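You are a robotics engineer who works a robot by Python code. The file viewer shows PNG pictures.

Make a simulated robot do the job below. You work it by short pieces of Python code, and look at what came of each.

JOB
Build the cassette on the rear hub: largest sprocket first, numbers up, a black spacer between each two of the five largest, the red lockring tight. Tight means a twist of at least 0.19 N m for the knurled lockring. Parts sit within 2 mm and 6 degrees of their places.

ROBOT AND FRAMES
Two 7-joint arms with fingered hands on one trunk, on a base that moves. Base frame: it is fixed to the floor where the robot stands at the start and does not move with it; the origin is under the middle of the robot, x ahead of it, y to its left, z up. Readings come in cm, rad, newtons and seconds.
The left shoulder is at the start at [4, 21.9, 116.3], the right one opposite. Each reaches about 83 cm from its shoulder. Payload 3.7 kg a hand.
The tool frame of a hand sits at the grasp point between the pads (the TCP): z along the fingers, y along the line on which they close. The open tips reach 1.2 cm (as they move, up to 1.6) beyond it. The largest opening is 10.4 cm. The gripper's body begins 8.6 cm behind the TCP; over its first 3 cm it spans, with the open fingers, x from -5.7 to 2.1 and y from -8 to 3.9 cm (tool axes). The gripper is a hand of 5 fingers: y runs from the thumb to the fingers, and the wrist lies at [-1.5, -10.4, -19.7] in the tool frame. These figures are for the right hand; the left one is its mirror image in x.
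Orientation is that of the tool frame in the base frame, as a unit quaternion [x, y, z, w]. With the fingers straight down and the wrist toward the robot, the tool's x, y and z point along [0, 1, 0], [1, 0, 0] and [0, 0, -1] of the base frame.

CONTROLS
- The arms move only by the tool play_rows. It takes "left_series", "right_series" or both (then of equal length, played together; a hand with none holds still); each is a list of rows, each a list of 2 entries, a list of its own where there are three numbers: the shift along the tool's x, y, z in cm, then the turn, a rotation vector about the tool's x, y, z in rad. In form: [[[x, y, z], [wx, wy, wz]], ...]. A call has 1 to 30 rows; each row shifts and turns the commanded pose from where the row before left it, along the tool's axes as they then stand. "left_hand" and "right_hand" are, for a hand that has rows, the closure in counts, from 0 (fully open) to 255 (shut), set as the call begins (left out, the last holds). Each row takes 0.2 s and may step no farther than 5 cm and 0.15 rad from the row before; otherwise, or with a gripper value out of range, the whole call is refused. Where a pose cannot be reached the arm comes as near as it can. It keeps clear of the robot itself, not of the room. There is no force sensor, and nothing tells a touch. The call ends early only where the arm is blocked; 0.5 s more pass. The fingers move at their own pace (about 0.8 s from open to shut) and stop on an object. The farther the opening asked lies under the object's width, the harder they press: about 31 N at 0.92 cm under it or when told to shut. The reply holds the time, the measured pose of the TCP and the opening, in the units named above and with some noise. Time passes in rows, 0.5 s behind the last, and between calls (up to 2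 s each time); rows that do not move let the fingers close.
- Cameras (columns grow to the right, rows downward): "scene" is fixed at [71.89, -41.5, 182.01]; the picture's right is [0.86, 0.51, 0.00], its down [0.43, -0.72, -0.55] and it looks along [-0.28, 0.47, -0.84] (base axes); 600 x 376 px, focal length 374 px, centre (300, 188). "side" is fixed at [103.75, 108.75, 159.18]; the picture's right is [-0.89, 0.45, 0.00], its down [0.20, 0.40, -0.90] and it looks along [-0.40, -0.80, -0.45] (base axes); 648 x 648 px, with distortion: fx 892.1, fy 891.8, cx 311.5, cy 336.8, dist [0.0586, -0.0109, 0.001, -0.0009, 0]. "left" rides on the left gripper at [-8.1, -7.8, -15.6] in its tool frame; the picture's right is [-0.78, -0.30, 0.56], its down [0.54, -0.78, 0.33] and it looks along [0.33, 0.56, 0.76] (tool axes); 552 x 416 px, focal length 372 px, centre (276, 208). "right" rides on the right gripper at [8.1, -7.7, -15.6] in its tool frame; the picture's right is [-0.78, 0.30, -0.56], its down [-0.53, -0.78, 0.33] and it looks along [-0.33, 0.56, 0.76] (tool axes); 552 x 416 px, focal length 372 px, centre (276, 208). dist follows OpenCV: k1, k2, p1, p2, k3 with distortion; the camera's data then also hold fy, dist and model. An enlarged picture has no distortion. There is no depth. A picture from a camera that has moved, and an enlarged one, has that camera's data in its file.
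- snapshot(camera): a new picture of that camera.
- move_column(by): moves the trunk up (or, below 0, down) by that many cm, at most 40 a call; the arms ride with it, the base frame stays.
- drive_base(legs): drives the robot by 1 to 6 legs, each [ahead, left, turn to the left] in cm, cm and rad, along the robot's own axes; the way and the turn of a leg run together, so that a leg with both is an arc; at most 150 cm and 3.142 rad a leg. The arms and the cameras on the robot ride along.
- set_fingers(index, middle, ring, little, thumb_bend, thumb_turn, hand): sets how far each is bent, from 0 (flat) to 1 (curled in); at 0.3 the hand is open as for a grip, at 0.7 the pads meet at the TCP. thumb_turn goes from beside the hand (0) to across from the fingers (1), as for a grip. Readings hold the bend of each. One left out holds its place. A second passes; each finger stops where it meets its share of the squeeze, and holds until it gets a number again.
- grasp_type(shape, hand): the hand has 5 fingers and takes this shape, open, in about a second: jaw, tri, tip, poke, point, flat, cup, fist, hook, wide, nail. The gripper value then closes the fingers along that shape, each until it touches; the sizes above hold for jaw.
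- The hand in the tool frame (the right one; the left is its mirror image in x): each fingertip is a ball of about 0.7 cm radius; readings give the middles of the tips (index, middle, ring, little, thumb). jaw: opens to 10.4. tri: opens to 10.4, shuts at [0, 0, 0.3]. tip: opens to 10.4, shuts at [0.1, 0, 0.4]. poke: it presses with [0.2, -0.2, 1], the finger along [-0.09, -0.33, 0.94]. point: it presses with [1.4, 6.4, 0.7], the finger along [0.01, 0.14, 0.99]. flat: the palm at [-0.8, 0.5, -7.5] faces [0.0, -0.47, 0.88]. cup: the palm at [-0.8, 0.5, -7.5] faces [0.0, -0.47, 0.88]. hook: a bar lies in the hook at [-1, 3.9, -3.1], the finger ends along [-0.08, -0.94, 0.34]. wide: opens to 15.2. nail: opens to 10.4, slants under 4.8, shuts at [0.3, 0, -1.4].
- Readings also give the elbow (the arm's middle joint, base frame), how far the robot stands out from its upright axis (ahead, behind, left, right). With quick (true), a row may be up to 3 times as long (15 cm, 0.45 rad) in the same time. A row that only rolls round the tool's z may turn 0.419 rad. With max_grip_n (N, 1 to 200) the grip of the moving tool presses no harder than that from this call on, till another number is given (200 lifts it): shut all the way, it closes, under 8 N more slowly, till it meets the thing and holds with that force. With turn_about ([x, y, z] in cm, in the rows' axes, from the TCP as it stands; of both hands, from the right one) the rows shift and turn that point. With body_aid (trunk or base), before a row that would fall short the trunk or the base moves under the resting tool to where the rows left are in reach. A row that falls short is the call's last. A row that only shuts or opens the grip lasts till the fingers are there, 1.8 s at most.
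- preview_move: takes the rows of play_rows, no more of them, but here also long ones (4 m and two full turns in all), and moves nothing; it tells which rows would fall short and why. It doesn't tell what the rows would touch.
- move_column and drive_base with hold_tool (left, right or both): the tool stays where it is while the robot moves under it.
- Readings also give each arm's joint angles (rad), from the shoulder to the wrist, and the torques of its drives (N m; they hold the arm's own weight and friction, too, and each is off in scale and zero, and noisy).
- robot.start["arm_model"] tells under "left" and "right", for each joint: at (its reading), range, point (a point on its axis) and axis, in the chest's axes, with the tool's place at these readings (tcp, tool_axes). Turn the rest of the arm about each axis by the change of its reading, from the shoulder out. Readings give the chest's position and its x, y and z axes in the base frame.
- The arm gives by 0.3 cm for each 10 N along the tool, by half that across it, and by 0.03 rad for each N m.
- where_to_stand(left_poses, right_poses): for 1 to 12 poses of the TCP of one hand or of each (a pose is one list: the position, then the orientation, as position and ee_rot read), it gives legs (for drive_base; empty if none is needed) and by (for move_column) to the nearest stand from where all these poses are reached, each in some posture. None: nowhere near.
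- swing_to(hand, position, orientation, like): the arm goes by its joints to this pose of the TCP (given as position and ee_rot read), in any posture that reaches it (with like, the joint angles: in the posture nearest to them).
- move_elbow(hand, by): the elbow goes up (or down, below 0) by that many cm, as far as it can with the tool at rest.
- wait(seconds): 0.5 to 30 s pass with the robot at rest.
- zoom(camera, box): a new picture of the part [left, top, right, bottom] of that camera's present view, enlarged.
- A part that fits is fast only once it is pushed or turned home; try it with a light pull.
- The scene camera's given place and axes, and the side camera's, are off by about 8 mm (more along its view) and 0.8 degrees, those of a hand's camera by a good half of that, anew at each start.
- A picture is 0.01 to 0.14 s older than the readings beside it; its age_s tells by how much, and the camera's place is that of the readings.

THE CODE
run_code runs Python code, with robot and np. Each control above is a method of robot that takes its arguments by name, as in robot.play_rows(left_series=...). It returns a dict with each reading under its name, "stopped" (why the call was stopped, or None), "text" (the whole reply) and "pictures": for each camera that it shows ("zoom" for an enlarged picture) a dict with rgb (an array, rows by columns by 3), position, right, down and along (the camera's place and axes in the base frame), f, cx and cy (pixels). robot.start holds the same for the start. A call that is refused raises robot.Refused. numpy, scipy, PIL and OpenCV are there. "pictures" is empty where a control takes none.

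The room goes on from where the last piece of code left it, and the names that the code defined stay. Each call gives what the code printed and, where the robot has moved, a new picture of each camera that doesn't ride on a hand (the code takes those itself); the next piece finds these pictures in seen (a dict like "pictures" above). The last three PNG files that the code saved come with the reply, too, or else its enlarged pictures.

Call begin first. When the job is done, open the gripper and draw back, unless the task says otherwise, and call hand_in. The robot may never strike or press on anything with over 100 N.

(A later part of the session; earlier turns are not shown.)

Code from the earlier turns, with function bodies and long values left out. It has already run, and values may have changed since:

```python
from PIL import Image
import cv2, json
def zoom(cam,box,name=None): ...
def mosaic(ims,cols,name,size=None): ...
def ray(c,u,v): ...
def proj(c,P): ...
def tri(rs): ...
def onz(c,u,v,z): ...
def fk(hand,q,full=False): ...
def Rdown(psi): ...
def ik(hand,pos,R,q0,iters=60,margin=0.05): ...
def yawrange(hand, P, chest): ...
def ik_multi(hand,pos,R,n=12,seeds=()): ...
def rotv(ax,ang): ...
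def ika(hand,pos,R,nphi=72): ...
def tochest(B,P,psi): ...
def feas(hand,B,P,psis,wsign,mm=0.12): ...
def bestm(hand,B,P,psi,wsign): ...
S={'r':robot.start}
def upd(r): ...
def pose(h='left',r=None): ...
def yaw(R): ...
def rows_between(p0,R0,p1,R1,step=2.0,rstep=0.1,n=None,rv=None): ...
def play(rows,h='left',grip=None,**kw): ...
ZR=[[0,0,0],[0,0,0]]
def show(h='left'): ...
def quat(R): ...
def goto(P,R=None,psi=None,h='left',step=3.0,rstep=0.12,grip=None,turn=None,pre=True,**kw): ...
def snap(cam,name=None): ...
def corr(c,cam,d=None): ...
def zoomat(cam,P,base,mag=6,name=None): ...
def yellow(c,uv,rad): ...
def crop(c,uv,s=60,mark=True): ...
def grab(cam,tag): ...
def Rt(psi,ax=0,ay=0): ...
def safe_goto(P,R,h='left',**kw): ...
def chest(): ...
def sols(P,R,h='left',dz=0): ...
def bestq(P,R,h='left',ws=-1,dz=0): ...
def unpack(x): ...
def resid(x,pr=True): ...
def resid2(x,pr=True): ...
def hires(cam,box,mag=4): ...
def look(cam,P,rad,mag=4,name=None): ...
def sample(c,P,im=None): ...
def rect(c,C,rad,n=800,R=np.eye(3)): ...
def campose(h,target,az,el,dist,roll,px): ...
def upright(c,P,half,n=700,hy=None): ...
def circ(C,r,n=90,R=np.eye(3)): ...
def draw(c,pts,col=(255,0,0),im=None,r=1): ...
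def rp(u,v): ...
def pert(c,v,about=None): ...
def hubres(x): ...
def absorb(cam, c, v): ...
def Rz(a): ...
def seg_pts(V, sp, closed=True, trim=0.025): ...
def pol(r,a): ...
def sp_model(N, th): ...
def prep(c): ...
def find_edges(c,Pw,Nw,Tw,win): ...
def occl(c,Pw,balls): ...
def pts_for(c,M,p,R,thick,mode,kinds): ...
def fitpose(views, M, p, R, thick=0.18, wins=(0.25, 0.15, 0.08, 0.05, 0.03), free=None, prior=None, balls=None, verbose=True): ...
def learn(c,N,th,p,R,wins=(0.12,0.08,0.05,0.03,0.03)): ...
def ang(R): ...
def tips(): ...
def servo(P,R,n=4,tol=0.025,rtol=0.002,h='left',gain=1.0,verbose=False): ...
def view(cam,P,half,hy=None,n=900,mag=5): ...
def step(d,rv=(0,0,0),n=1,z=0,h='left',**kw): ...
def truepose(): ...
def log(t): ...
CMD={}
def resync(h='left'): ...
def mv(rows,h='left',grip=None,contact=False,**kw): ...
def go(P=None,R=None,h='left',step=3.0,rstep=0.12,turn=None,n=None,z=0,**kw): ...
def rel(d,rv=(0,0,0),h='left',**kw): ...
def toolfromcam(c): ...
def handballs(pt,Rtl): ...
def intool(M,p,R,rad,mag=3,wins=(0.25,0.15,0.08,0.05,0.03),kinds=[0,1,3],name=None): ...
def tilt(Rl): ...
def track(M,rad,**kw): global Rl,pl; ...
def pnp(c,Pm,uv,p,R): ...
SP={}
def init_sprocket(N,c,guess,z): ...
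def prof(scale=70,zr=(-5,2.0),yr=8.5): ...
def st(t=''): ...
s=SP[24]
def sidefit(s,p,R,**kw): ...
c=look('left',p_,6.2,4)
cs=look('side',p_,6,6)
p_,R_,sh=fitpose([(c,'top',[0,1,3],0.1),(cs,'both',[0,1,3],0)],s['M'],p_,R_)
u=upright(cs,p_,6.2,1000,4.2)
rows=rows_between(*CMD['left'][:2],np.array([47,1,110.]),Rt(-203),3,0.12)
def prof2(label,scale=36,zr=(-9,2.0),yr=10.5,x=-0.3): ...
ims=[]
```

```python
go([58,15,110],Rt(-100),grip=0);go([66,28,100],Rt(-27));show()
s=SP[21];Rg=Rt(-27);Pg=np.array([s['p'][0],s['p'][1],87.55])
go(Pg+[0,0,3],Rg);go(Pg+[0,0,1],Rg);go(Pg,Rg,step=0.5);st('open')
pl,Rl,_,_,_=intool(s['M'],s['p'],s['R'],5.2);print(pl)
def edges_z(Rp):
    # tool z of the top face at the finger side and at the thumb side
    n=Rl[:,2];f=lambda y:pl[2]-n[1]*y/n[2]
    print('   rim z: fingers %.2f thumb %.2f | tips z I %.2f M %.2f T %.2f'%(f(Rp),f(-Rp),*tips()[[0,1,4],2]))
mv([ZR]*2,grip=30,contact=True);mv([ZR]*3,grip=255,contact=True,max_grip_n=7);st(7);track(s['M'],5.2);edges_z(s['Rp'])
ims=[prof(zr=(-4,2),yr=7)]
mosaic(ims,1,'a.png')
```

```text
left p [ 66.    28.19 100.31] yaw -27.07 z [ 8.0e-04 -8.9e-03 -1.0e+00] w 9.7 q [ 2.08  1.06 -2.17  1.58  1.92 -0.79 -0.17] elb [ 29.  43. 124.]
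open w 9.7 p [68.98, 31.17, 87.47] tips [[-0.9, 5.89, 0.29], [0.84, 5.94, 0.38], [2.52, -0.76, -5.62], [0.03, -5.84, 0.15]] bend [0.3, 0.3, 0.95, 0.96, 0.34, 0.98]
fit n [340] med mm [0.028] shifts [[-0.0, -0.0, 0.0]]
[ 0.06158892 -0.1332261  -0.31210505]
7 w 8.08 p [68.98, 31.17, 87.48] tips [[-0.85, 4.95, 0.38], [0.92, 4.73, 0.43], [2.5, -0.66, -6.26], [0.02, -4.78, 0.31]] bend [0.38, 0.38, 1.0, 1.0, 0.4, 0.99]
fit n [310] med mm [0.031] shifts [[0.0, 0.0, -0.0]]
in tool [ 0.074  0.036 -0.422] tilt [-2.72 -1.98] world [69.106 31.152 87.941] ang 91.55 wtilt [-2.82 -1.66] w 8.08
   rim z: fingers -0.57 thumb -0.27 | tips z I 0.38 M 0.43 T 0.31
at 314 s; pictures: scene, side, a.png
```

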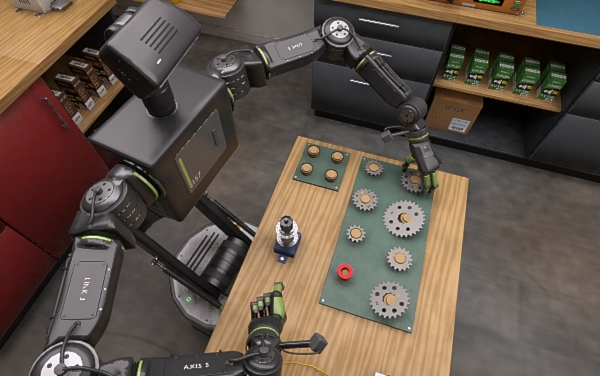

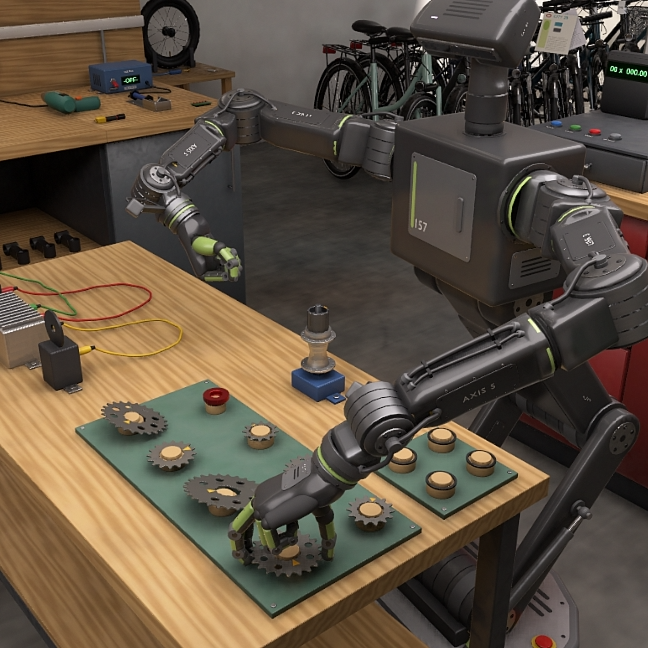

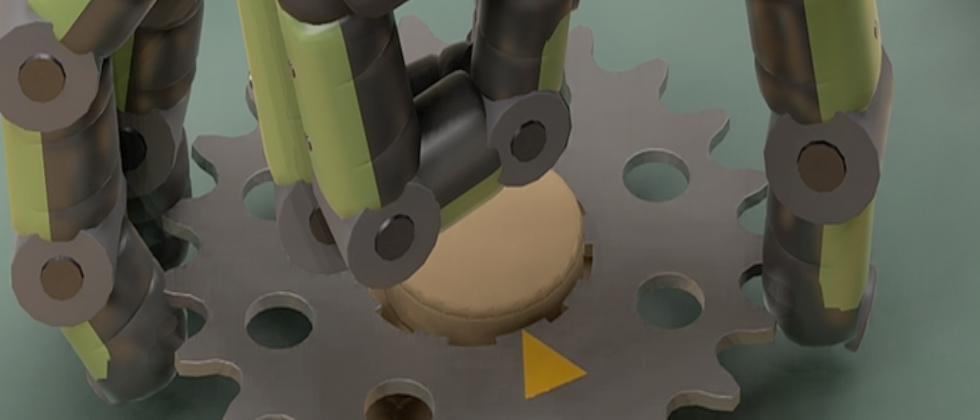

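```python
def tr(t=''): st(t);track(s['M'],s['Rp']+1);edges_z(s['Rp'])
upd(robot.wait(seconds=2));tr('w2')
rel([0,0,0.25],step=0.1,contact=True);tr('up')
upd(robot.wait(seconds=1));tr('w1')
Image.fromarray(prof(zr=(-4,2),yr=7)).save('a.png')
```

```text
w2 w 8.08 p [68.98, 31.17, 87.48] tips [[-0.85, 4.95, 0.38], [0.92, 4.73, 0.43], [2.6, -0.38, -6.53], [0.02, -4.78, 0.31]] bend [0.38, 0.38, 1.0, 1.0, 0.4, 0.99]
fit n [309] med mm [0.03] shifts [[-0.0, -0.0, 0.0]]
in tool [ 0.075  0.037 -0.423] tilt [-2.71 -1.99] world [69.106 31.153 87.941] ang 91.57 wtilt [-2.83 -1.65] w 8.08
   rim z: fingers -0.57 thumb -0.27 | tips z I 0.38 M 0.43 T 0.31
up w 8.02 p [69.01, 31.09, 87.78] tips [[-0.85, 4.95, 0.38], [0.93, 4.74, 0.43], [2.6, -0.38, -6.53], [0.02, -4.78, 0.31]] bend [0.38, 0.39, 1.0, 1.0, 0.39, 0.98]
fit n [306] med mm [0.032] shifts [[-0.0, -0.0, 0.0]]
in tool [ 0.045  0.029 -0.455] tilt [-7.59 -2.44] world [69.084 31.087 88.285] ang 91.97 wtilt [-5.48 -5.87] w 8.02
   rim z: fingers -0.64 thumb -0.27 | tips z I 0.38 M 0.43 T 0.31
w1 w 8.03 p [69.02, 31.09, 87.79] tips [[-0.85, 4.95, 0.38], [0.93, 4.74, 0.43], [2.6, -0.38, -6.53], [0.02, -4.78, 0.31]] bend [0.38, 0.39, 1.0, 1.0, 0.39, 0.98]
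fit n [304] med mm [0.035] shifts [[0.0, -0.0, -0.0]]
in tool [ 0.041  0.02  -0.456] tilt [-7.87 -2.48] world [69.08  31.096 88.298] ang 91.98 wtilt [-5.66 -6.1 ] w 8.03
   rim z: fingers -0.64 thumb -0.27 | tips z I 0.38 M 0.43 T 0.31
at 318 s; pictures: scene, side, a.png
```

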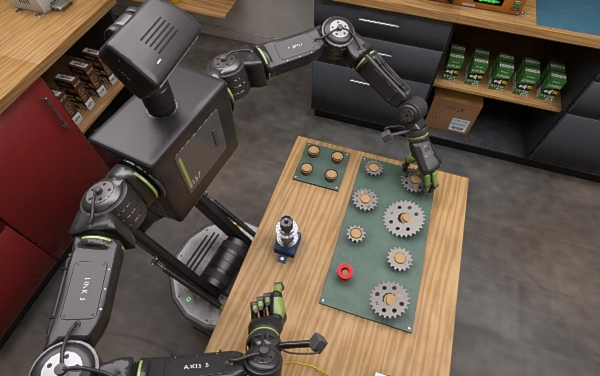

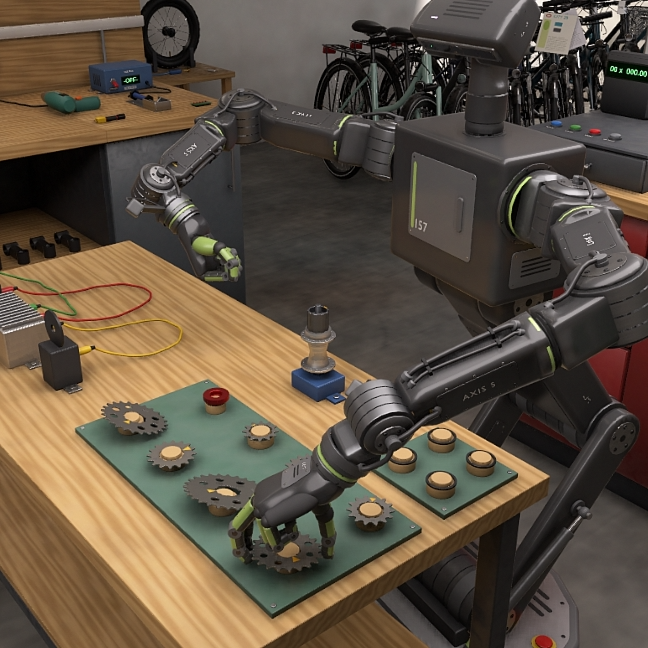

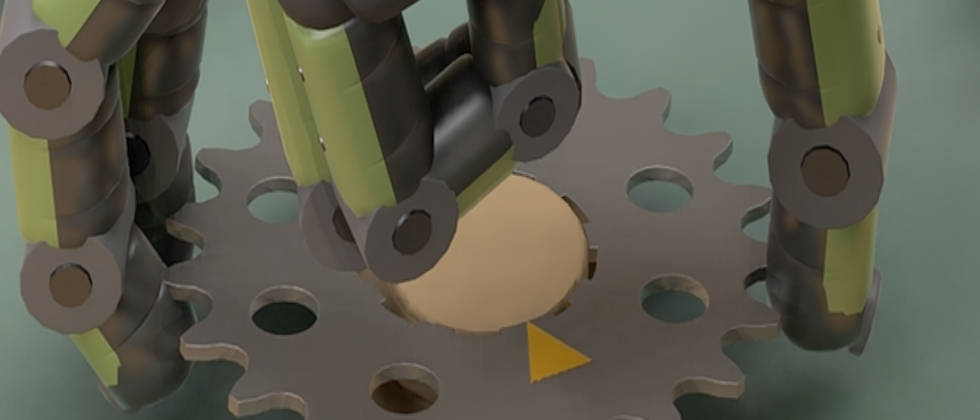

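```python
def ballsil(c,B,r=0.7,n=60):
    d=B-c['position'];d/=np.linalg.norm(d);a=np.cross(d,[0.1,0.2,1]);a/=np.linalg.norm(a);b=np.cross(d,a)
    return circ(B,r,n,np.stack([a,b,d],1))
pt,Rtl=pose();pl,Rl,p_,R_,c=intool(s['M'],pt+Rtl@pl,Rtl@Rl,6.0,mag=4);pt,Rtl=toolfromcam(c)
cs=look('side',p_,6.5,6)
p2,R2,sh=fitpose([(c,'top',[0,1,3],0.2),(cs,'both',[0,1,3],0)],s['M'],p_,R_,balls=handballs(pt,Rtl))
im=c['rgb'].copy();u=upright(cs,p2,6.3,1300,4);iu=u['rgb'].copy()
for i in(0,1,4):
    B=pt+Rtl@tips()[i];im=draw(c,ballsil(c,B),im=im);iu=draw(u,ballsil(u,B-sh[0]),im=iu)
iu=draw(u,p2+s['M'][0]@R2.T,(0,255,255),iu)
Image.fromarray((255*(im/255.)**0.6).astype(np.uint8)).save('a.png');Image.fromarray((255*(iu/255.)**0.6).astype(np.uint8)).save('b.png')
rel([0,0,-0.25],step=0.1,contact=True);mv([ZR]*3,grip=0,contact=True);tr('released')
```

```text
fit n [305] med mm [0.027] shifts [[0.0, 0.0, -0.0]]
fit n [301, 436] med mm [0.029, 0.062] shifts [[-0.18, -0.026, -0.057], [0.0, 0.0, 0.0]]
released w 10.19 p [69.0, 31.09, 87.56] tips [[-0.76, 5.86, 0.31], [0.79, 5.87, 0.48], [2.54, -0.66, -5.62], [0.03, -5.99, 0.23]] bend [0.31, 0.3, 0.95, 0.96, 0.3, 0.97]
fit n [337] med mm [0.03] shifts [[0.0, -0.0, 0.0]]
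in tool [ 0.081 -0.006 -0.333] tilt [ 0.11 -0.21] world [69.092 31.181 87.848] ang 91.85 wtilt [0.11 0.05] w 10.19
   rim z: fingers -0.35 thumb -0.32 | tips z I 0.31 M 0.48 T 0.23
at 320 s; pictures: scene, side, a.png, b.png
```

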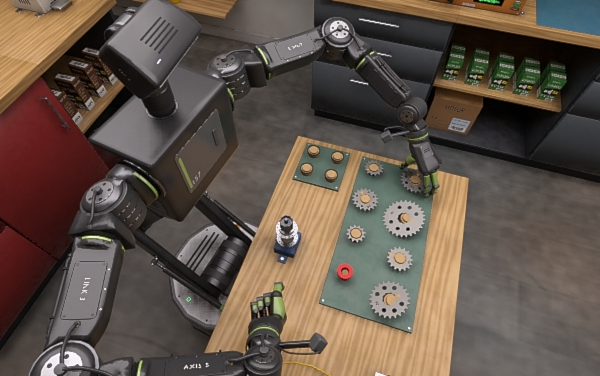

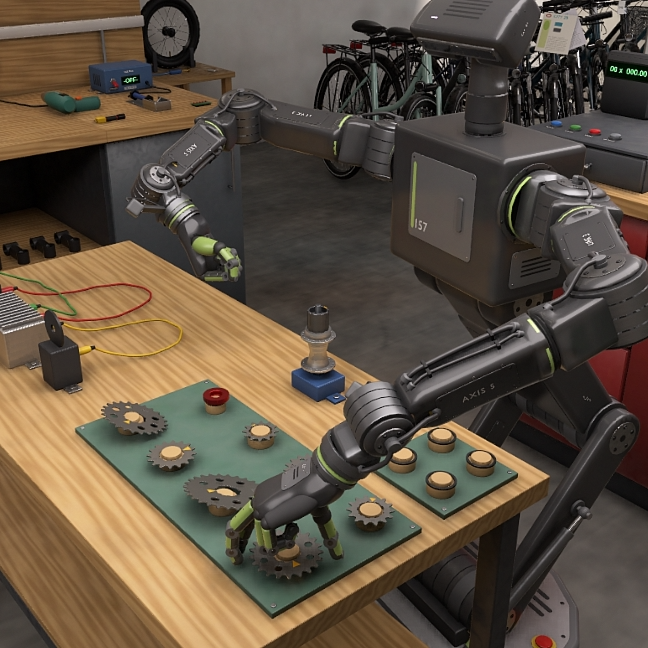

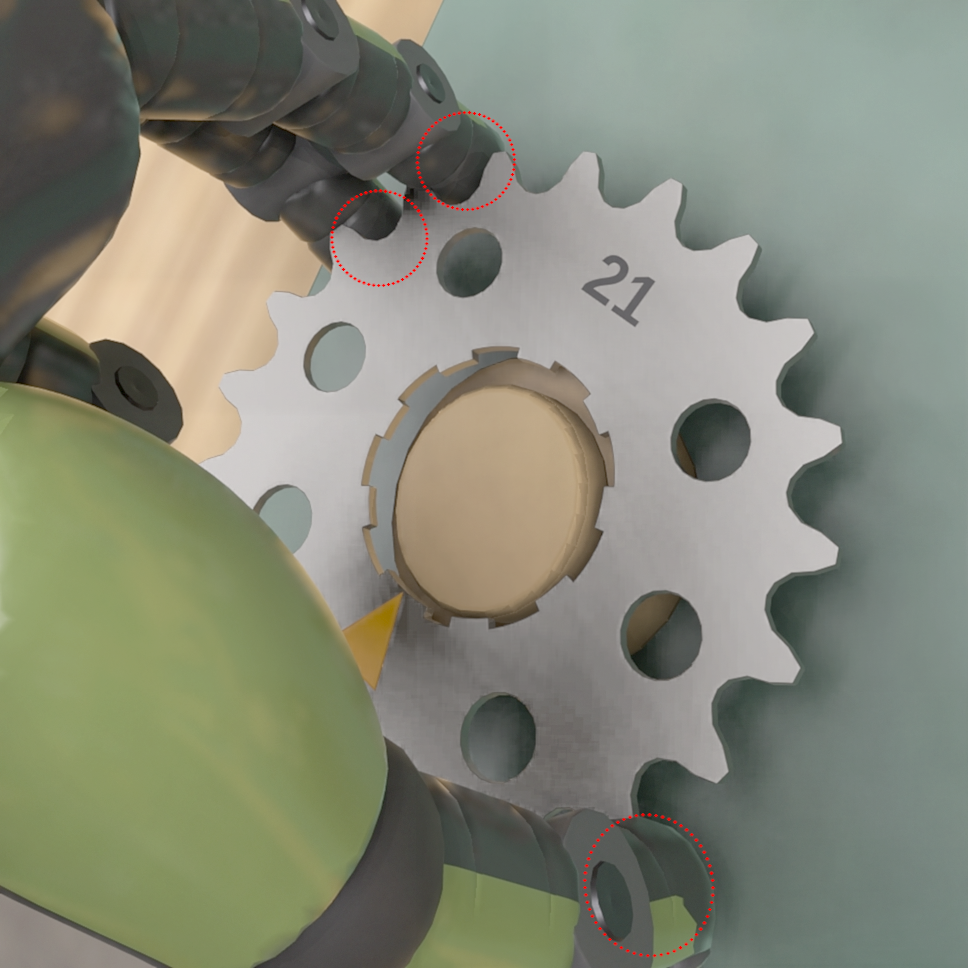

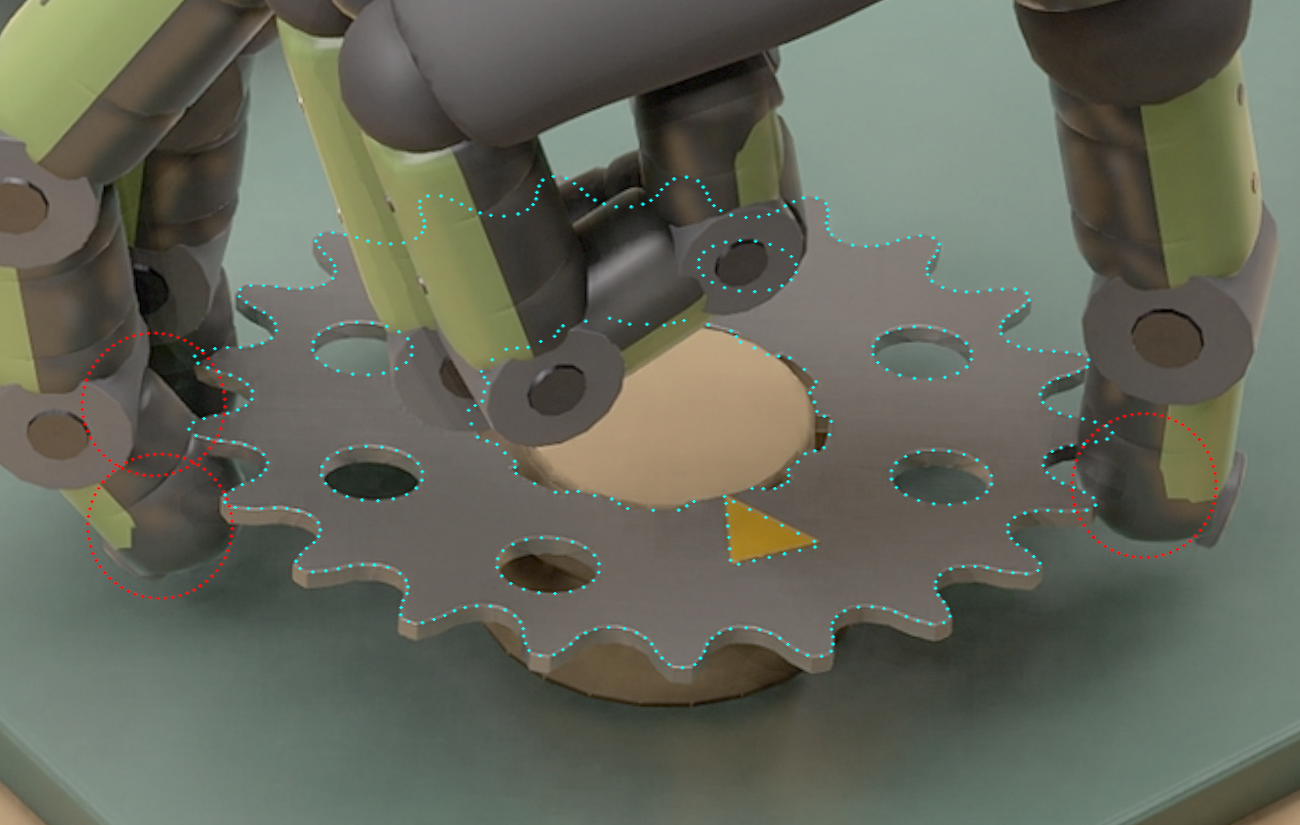

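```python
s['p'],s['R']=np.array([69.09,31.18,87.85]),Rz(91.85)
mv([ZR]*2,grip=15,contact=True)
for i in range(6):
    rel([0,0,-0.15],step=0.1,contact=True)
    pt,Rtl=pose();pl,Rl,p_,R_,c=intool(s['M'],s['p'],s['R'],5.2)
    print('cmd z %.2f read %.2f | top face in tool %.3f'%(CMD['left'][0][2],pt[2],pl[2]),tips()[[0,1,4]].tolist(),S['r']['left_joint torques'][:4])
    if pt[2]-CMD['left'][0][2]>0.3: break
rel([0,0,4],step=1,contact=True)
```

```text
fit n [323] med mm [0.035] shifts [[-0.0, 0.0, 0.0]]
cmd z 87.39 read 87.28 | top face in tool -0.742 [[-0.87, 5.6, 0.4], [0.76, 5.62, 0.39], [0.02, -5.65, 0.24]] [15.68, -0.17, 4.58, -0.75]
fit n [323] med mm [0.032] shifts [[-0.0, 0.0, 0.0]]
cmd z 87.24 read 87.17 | top face in tool -0.695 [[-0.87, 5.6, 0.4], [0.76, 5.62, 0.39], [0.02, -5.65, 0.24]] [15.33, -0.84, 4.51, -1.15]
fit n [310] med mm [0.028] shifts [[0.0, 0.0, -0.0]]
cmd z 87.09 read 87.06 | top face in tool -0.796 [[-0.87, 5.6, 0.4], [0.76, 5.62, 0.39], [0.02, -5.65, 0.24]] [14.6, -0.04, 4.74, -0.89]
fit n [318] med mm [0.034] shifts [[0.0, 0.0, -0.0]]
cmd z 86.94 read 87.10 | top face in tool -0.819 [[-0.87, 5.6, 0.4], [0.76, 5.62, 0.39], [0.02, -5.65, 0.24]] [13.86, -0.47, 4.2, -1.13]
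fit n [318] med mm [0.033] shifts [[0.0, 0.0, -0.0]]
cmd z 86.79 read 86.97 | top face in tool -0.874 [[-0.87, 5.6, 0.4], [0.87, 5.65, 0.43], [0.02, -5.65, 0.24]] [12.36, -0.96, 3.37, -0.44]
fit n [308] med mm [0.029] shifts [[0.0, -0.0, -0.0]]
cmd z 86.64 read 86.95 | top face in tool -0.928 [[-0.87, 5.6, 0.4], [0.88, 5.59, 0.27], [0.02, -5.65, 0.24]] [11.87, -0.58, 2.69, -0.16]
at 327 s; pictures: scene, side, 832_zoom.png, 833_zoom.png, 834_zoom.png
```

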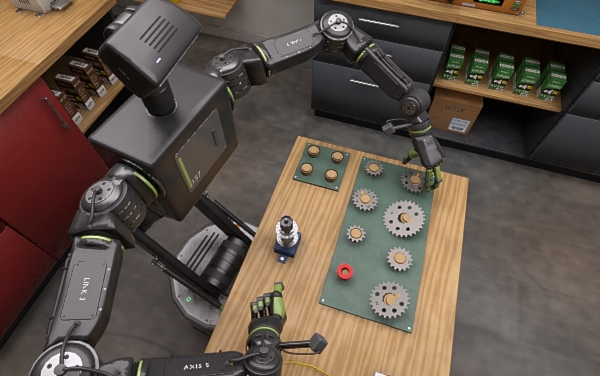

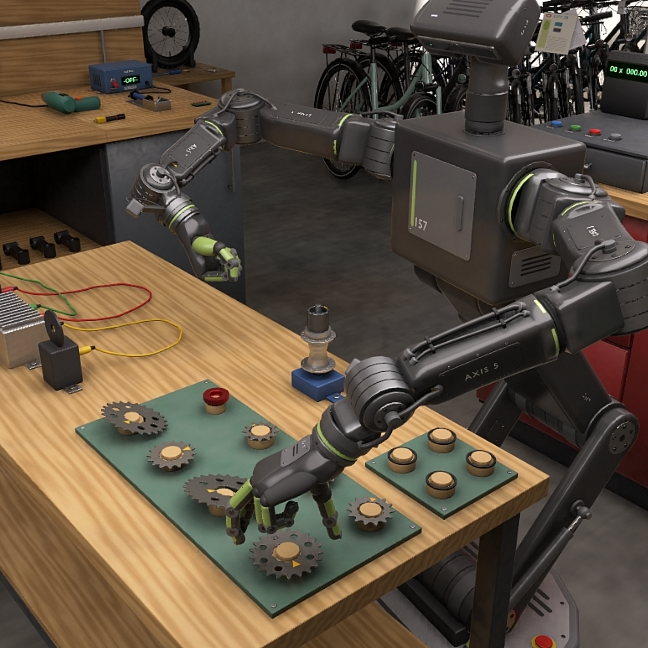

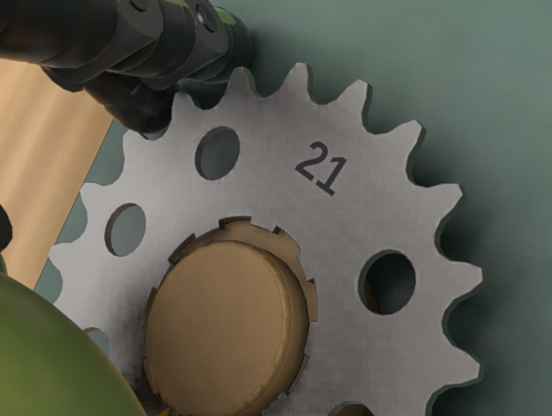

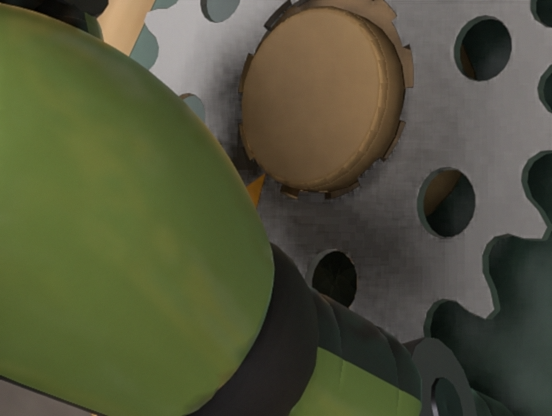

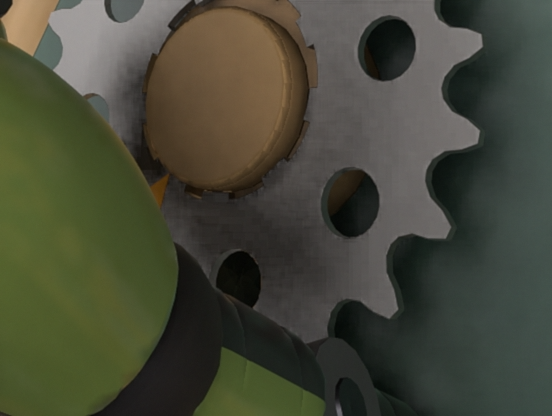

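```python
DZ=0.22
def edges_z(Rp):
    n=Rl[:,2];f=lambda x,y:pl[2]-(n[0]*(x-pl[0])+n[1]*(y-pl[1]))/n[2]
    t=tips();print('   ball centre below top face: '+' '.join('%s %.2f'%(nm,t[i,2]-DZ-f(t[i,0],t[i,1]*Rp/(Rp+.7))) for nm,i in(('I',0),('M',1),('R',2),('T',4)) if t[i,2]>-2))
def settle(target,s,tol=(0.12,0.12,0.07),n=6):
    # bring the resting part to this place in the tool frame, by camera
    global pl,Rl
    for i in range(n):
        pl,Rl,p_,R_,c=intool(s['M'],s['p'],s['R'],s['Rp']+1)
        e=pl-np.array(target);print('  settle',pl.round(3),tilt(Rl))
        if (np.abs(e)<tol).all() or i==n-1: break
        d=CMD['left'][1]@e*0.6
        if np.linalg.norm(d)<0.15: rel([0,0,0.25],contact=True);rel(d-[0,0,0.25],contact=True)
        else: rel(d,contact=True)
Pg=np.array([s['p'][0],s['p'][1],87.8]);go(Pg+[0,0,1],Rg,grip=20);go(Pg,Rg,step=0.5)
settle([0,-0.05,-0.05],s)
mv([ZR]*2,grip=35,contact=True);mv([ZR]*3,grip=255,contact=True,max_grip_n=5);tr('5N')
mv([ZR]*3,grip=255,contact=True,max_grip_n=10);tr('10N')
rel([0,0,0.25],step=0.1,contact=True);tr('up');print(S['r']['left_joint torques'])
Image.fromarray(prof(zr=(-4,2),yr=7)).save('a.png')
```

```text
fit n [344] med mm [0.033] shifts [[0.0, 0.0, -0.0]]
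  settle [ 0.101  0.008 -0.198] [ 0.08 -0.2 ]
fit n [364] med mm [0.032] shifts [[-0.0, 0.0, -0.0]]
  settle [-0.119 -0.073  0.014] [ 0.07 -0.23]
5N w 8.15 p [69.24, 31.22, 87.84] tips [[-0.93, 4.81, 0.41], [0.86, 4.8, 0.42], [2.5, -0.68, -6.1], [0.02, -5.0, 0.27]] bend [0.39, 0.39, 0.99, 1.0, 0.38, 0.98]
fit n [330] med mm [0.03] shifts [[0.0, -0.0, -0.0]]
in tool [-0.112 -0.176 -0.059] tilt [ 0.7  -0.13] world [69.065 31.194 87.88 ] ang 91.99 wtilt [0.37 0.55] w 8.15
   ball centre below top face: I 0.27 M 0.26 T 0.10
10N w 8.14 p [69.23, 31.21, 87.84] tips [[-0.93, 4.81, 0.41], [0.86, 4.8, 0.42], [2.45, -0.57, -6.56], [0.0, -4.89, 0.28]] bend [0.38, 0.39, 1.0, 1.0, 0.39, 0.98]
fit n [329] med mm [0.03] shifts [[0.0, -0.0, 0.0]]
in tool [-0.106 -0.133 -0.057] tilt [ 0.62 -0.03] world [69.107 31.178 87.888] ang 91.79 wtilt [0.42 0.43] w 8.14
   ball centre below top face: I 0.26 M 0.25 T 0.11
up w 8.14 p [69.07, 31.07, 88.2] tips [[-0.93, 4.81, 0.41], [0.86, 4.8, 0.42], [2.45, -0.55, -6.51], [0.0, -4.89, 0.28]] bend [0.38, 0.39, 1.0, 1.0, 0.39, 0.98]
fit n [330] med mm [0.034] shifts [[-0.0, 0.0, 0.0]]
in tool [-0.104 -0.131 -0.049] tilt [ 1.39 -0.02] world [69.082 31.26  88.153] ang 91.74 wtilt [0.79 0.9 ] w 8.14
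   ball centre below top face: I 0.26 M 0.23 T 0.11
[15.97, -0.26, 4.71, -0.81, 0.26, 0.5, 0.14]
at 333 s; pictures: scene, side, a.png
```

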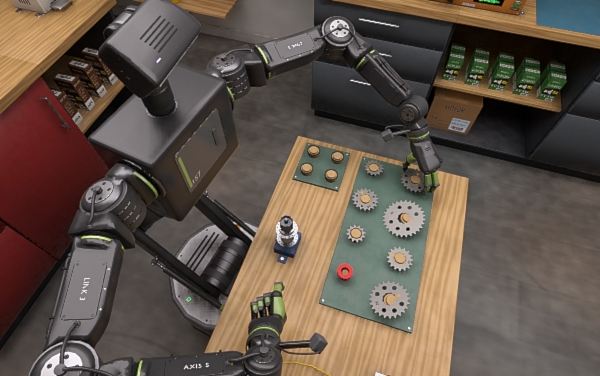

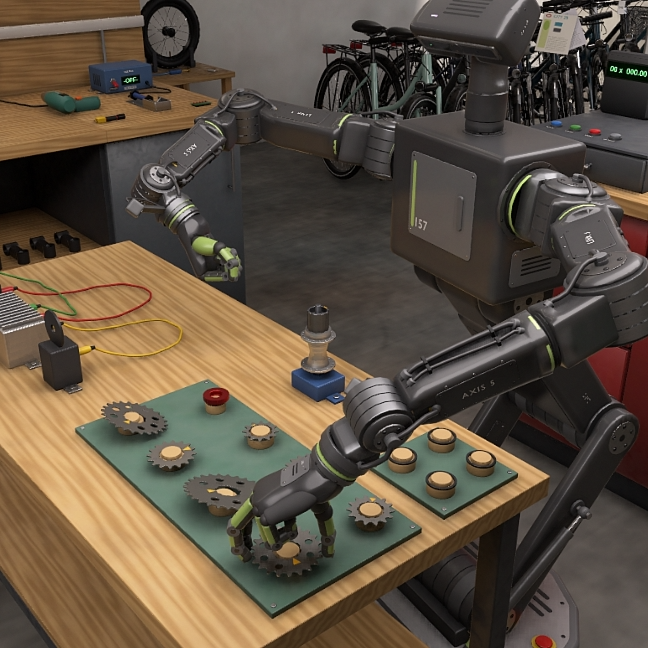

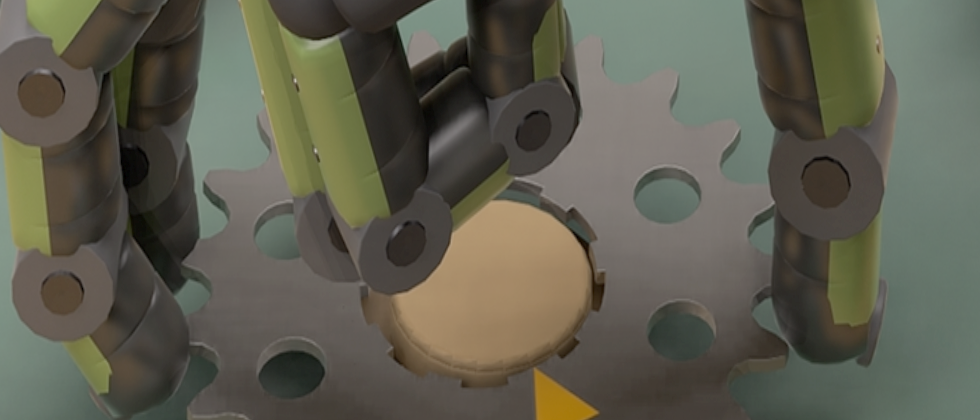

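```python
def torq(n=4):
    T_=[S['r']['left_joint torques']]
    for i in range(n-1): T_.append(upd(robot.wait(seconds=0.5))['left_joint torques'])
    return np.mean(T_,0)
def jac():
    cp,cR=chest();p,R,pts,axs=fk('left',S['r']['left_joint angles'],True)
    return np.r_[cR@np.cross(axs,p-pts).T/100,cR@axs.T]
J=jac();print(J[2].round(2))
t0=None
for i in range(7):
    rel([0,0,-0.15],step=0.075,contact=True);t=torq(3)
    if t0 is None: t0=t
    pt,Rtl=pose();pl,Rl,p_,R_,c=intool(s['M'],pt+Rtl@pl,Rtl@Rl,5.2)
    F=-np.linalg.lstsq(J[:3,:4].T,(t-t0)[:4],rcond=None)[0]
    print('cmd %.2f read %.2f'%(CMD['left'][0][2],pt[2]),'in tool',pl.round(2),tilt(Rl),'F',F.round(1),t.round(2));edges_z(s['Rp'])
    if pl[2]<-0.35: break
```

```text
[ 0.54 -0.01  0.38 -0.06  0.04  0.09  0.01]
fit n [333] med mm [0.028] shifts [[-0.0, -0.0, -0.0]]
cmd 87.99 read 88.00 in tool [-0.08 -0.15 -0.05] [ 1.49 -0.01] F [-0. -0. -0.] [15.67 -1.01  4.9  -0.92  0.38  0.6   0.11]
   ball centre below top face: I 0.25 M 0.18 T 0.10
fit n [330] med mm [0.029] shifts [[0.0, 0.0, -0.0]]
cmd 87.84 read 87.81 in tool [-0.09 -0.15 -0.05] [ 0.33 -0.02] F [ 2.8 -0.7 -1.2] [15.4  -0.15  4.75 -0.82  0.29  0.57  0.08]
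   ball centre below top face: I 0.24 M 0.21 T 0.11
fit n [329] med mm [0.029] shifts [[0.0, 0.0, -0.0]]
cmd 87.69 read 87.78 in tool [-0.06 -0.15 -0.07] [ 0.11 -0.13] F [0.  0.  0.9] [15.07 -0.92  4.75 -0.87  0.33  0.55  0.09]
   ball centre below top face: I 0.23 M 0.17 T 0.10
fit n [328] med mm [0.025] shifts [[-0.0, 0.0, 0.0]]
cmd 87.54 read 87.73 in tool [-0.1  -0.18 -0.17] [ 0.14 -0.15] F [ 1.2 -0.4  2.7] [13.63 -0.42  3.87 -0.75  0.22  0.32  0.09]
   ball centre below top face: I 0.33 M 0.25 T 0.20
fit n [56] med mm [0.083] shifts [[0.0, 0.0, -0.0]]
cmd 87.39 read 87.41 in tool [-0.06 -0.26 -0.2 ] [ 3.51 -1.03] F [ 1.  -0.1  1.4] [14.39 -0.65  4.4  -0.71  0.32  0.6   0.1 ]
   ball centre below top face: I 0.47 M 0.26 T 0.18
fit n [58] med mm [0.094] shifts [[0.0, 0.0, -0.0]]
cmd 87.24 read 87.35 in tool [-0.18 -0.4  -0.56] [ 6.49 -1.33] F [-1.9  0.9  2.3] [14.92 -1.72  4.67 -0.72  0.34  0.9   0.12]
   ball centre below top face: I 0.89 M 0.59 T 0.51
at 344 s; pictures: scene, side, 921_zoom.png, 922_zoom.png, 923_zoom.png
```

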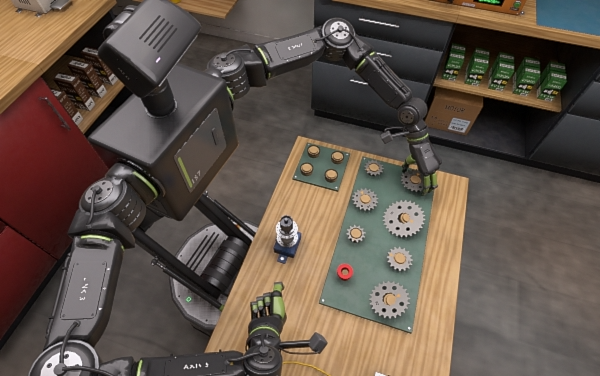

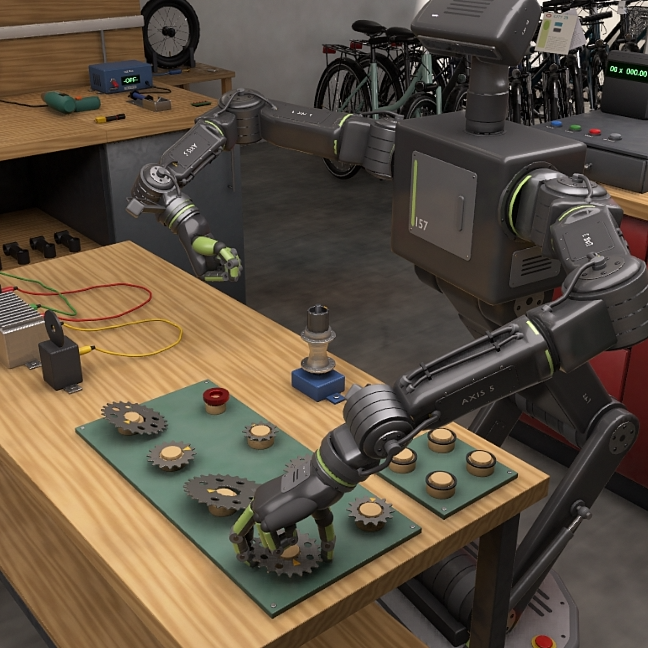

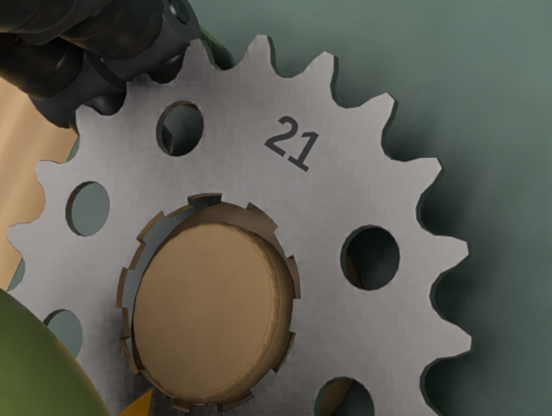

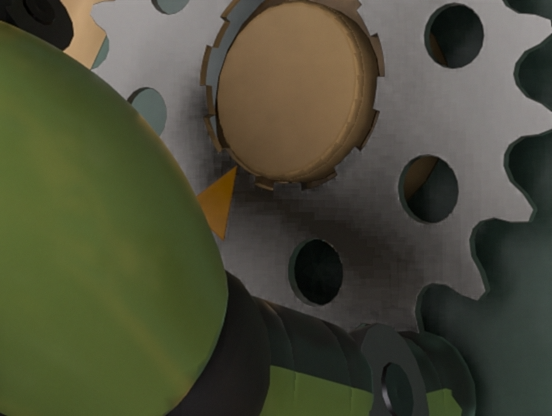

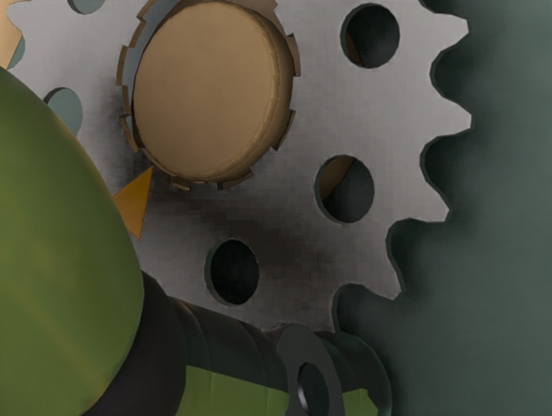

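```python
st();mv([ZR]*3,grip=42,contact=True);mv([ZR]*3,grip=10,contact=True);st()
rel([0,0,3],step=1)
pl,Rl,p_,R_,c=intool(s['M'],s['p'],s['R'],5.4,name='a.png');print(p_,tilt(R_),ang(R_))
```

```text
w 7.61 p [69.01, 31.13, 87.35] tips [[-0.87, 4.62, 0.37], [0.92, 3.95, 0.28], [2.45, -0.55, -6.51], [-0.09, -4.82, 0.27]] bend [0.4, 0.45, 1.0, 1.0, 0.39, 0.98]
 w 9.73 p [69.1, 31.19, 87.19] tips [[-0.86, 5.59, 0.5], [0.86, 5.5, 0.38], [2.54, -0.68, -5.64], [-0.03, -5.79, 0.22]] bend [0.32, 0.32, 0.96, 0.97, 0.33, 0.97]
fit n [408] med mm [0.029] shifts [[0.0, -0.0, 0.0]]
[69.28271259 31.1999046  87.86129729] [-0.1   0.03] 93.15408799455344
at 348 s; pictures: scene, side, a.png
```

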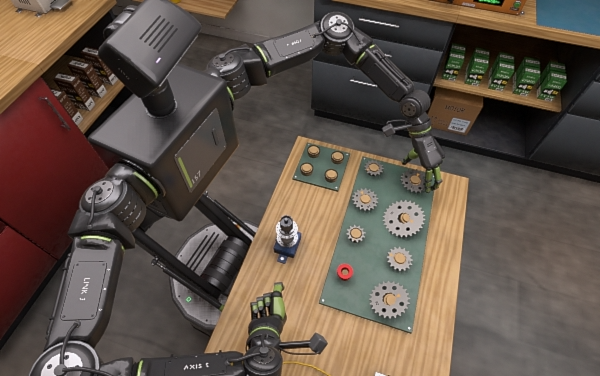

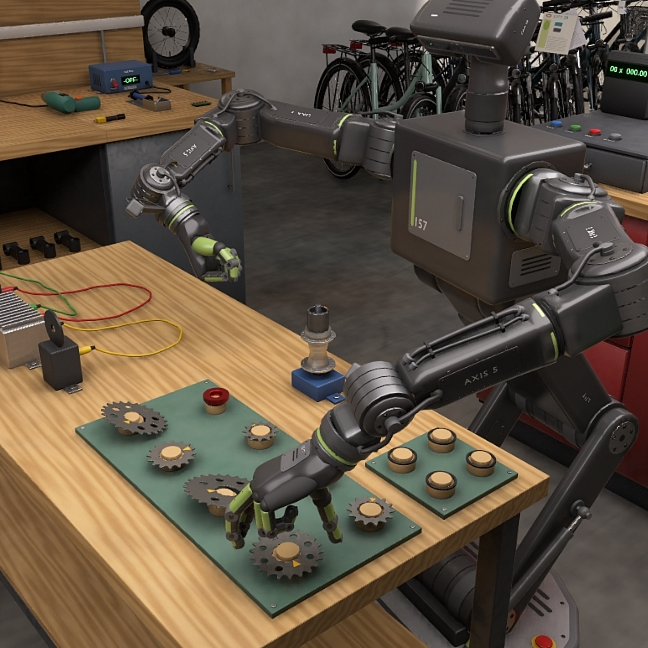

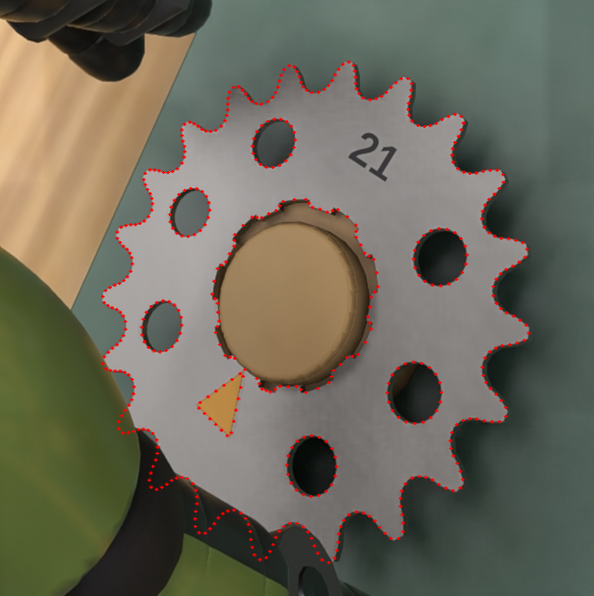

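```python
SP[21]['p'],SP[21]['R']=np.array([69.2,31.2,87.85]),R_
go([62,22,104],Rt(-60));go([47,1,110.],Rt(-203))
def sf(**k): return upd(robot.set_fingers(hand='left',**k))
def P2(l):
    print(l,S['r']['left_width'],tips().tolist(),S['r']['left_bend']);return prof2(l,scale=48,zr=(-5.5,1.7),yr=9.2)
ims=[]
upd(robot.grasp_type(shape='wide',hand='left'));mv([ZR]*3,grip=32,max_grip_n=200)
sf(thumb_bend=0.3);sf(thumb_bend=0.37,little=0.1);ims.append(P2('w32+t.37'))
sf(index=0.0);ims.append(P2('idx0'))
sf(middle=0.0);ims.append(P2('mid0'))
sf(index=0.2,middle=0.2,ring=0.2,thumb_bend=0.39);ims.append(P2('all.2'))
sf(index=0.0);ims.append(P2('idx0'))
sf(middle=0.0);ims.append(P2('mid0'))
sf(index=0.29,middle=0.29,ring=0.29);ims.append(P2('all.29'))
sf(index=0.0,middle=0.0);ims.append(P2('im0'))
mosaic(ims,2,'a.png')
```

```text
w32+t.37 10.83 [[-0.65, 7.29, -0.68], [1.12, 7.3, -0.49], [2.66, 7.44, -0.93], [5.0, 7.04, -2.94], [1.66, -4.89, 0.15]] [0.22, 0.22, 0.2, 0.09, 0.11, 1.0]
idx0 13.53 [[-1.19, 9.6, -2.39], [1.12, 7.3, -0.49], [2.66, 7.44, -0.93], [4.98, 7.06, -3.02], [1.63, -4.98, 0.15]] [0.0, 0.22, 0.2, 0.09, 0.33, 1.0]
mid0 13.49 [[-1.19, 9.6, -2.39], [1.11, 9.42, -1.09], [2.66, 7.44, -0.93], [4.98, 7.06, -3.02], [1.56, -4.96, 0.16]] [0.0, 0.09, 0.2, 0.09, 0.33, 1.0]
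all.2 10.99 [[-0.84, 7.28, -0.44], [1.05, 7.6, 0.07], [2.96, 7.36, -0.49], [4.98, 7.06, -3.02], [1.56, -4.96, 0.16]] [0.19, 0.2, 0.2, 0.09, 0.1, 1.0]
idx0 12.81 [[-1.11, 9.0, -1.66], [1.05, 7.6, 0.07], [2.96, 7.36, -0.49], [4.98, 7.06, -3.02], [1.59, -5.04, 0.15]] [0.05, 0.2, 0.2, 0.09, 0.11, 1.0]
mid0 13.69 [[-1.22, 9.81, -2.63], [1.1, 10.56, -1.91], [2.96, 7.36, -0.49], [4.98, 7.06, -3.02], [1.62, -4.85, 0.07]] [0.0, 0.01, 0.2, 0.09, 0.15, 1.0]
all.29 10.01 [[-0.64, 6.37, 0.1], [1.05, 6.69, 0.44], [2.8, 6.34, -0.11], [4.98, 7.06, -3.02], [1.62, -4.85, 0.07]] [0.27, 0.25, 0.28, 0.09, 0.32, 1.0]
im0 11.54 [[-1.04, 8.01, -0.92], [1.04, 10.39, -1.8], [2.8, 6.34, -0.11], [4.98, 7.06, -3.02], [1.6, -4.73, 0.09]] [0.13, 0.02, 0.28, 0.09, 0.33, 1.0]
at 368 s; pictures: scene, side, a.png
```

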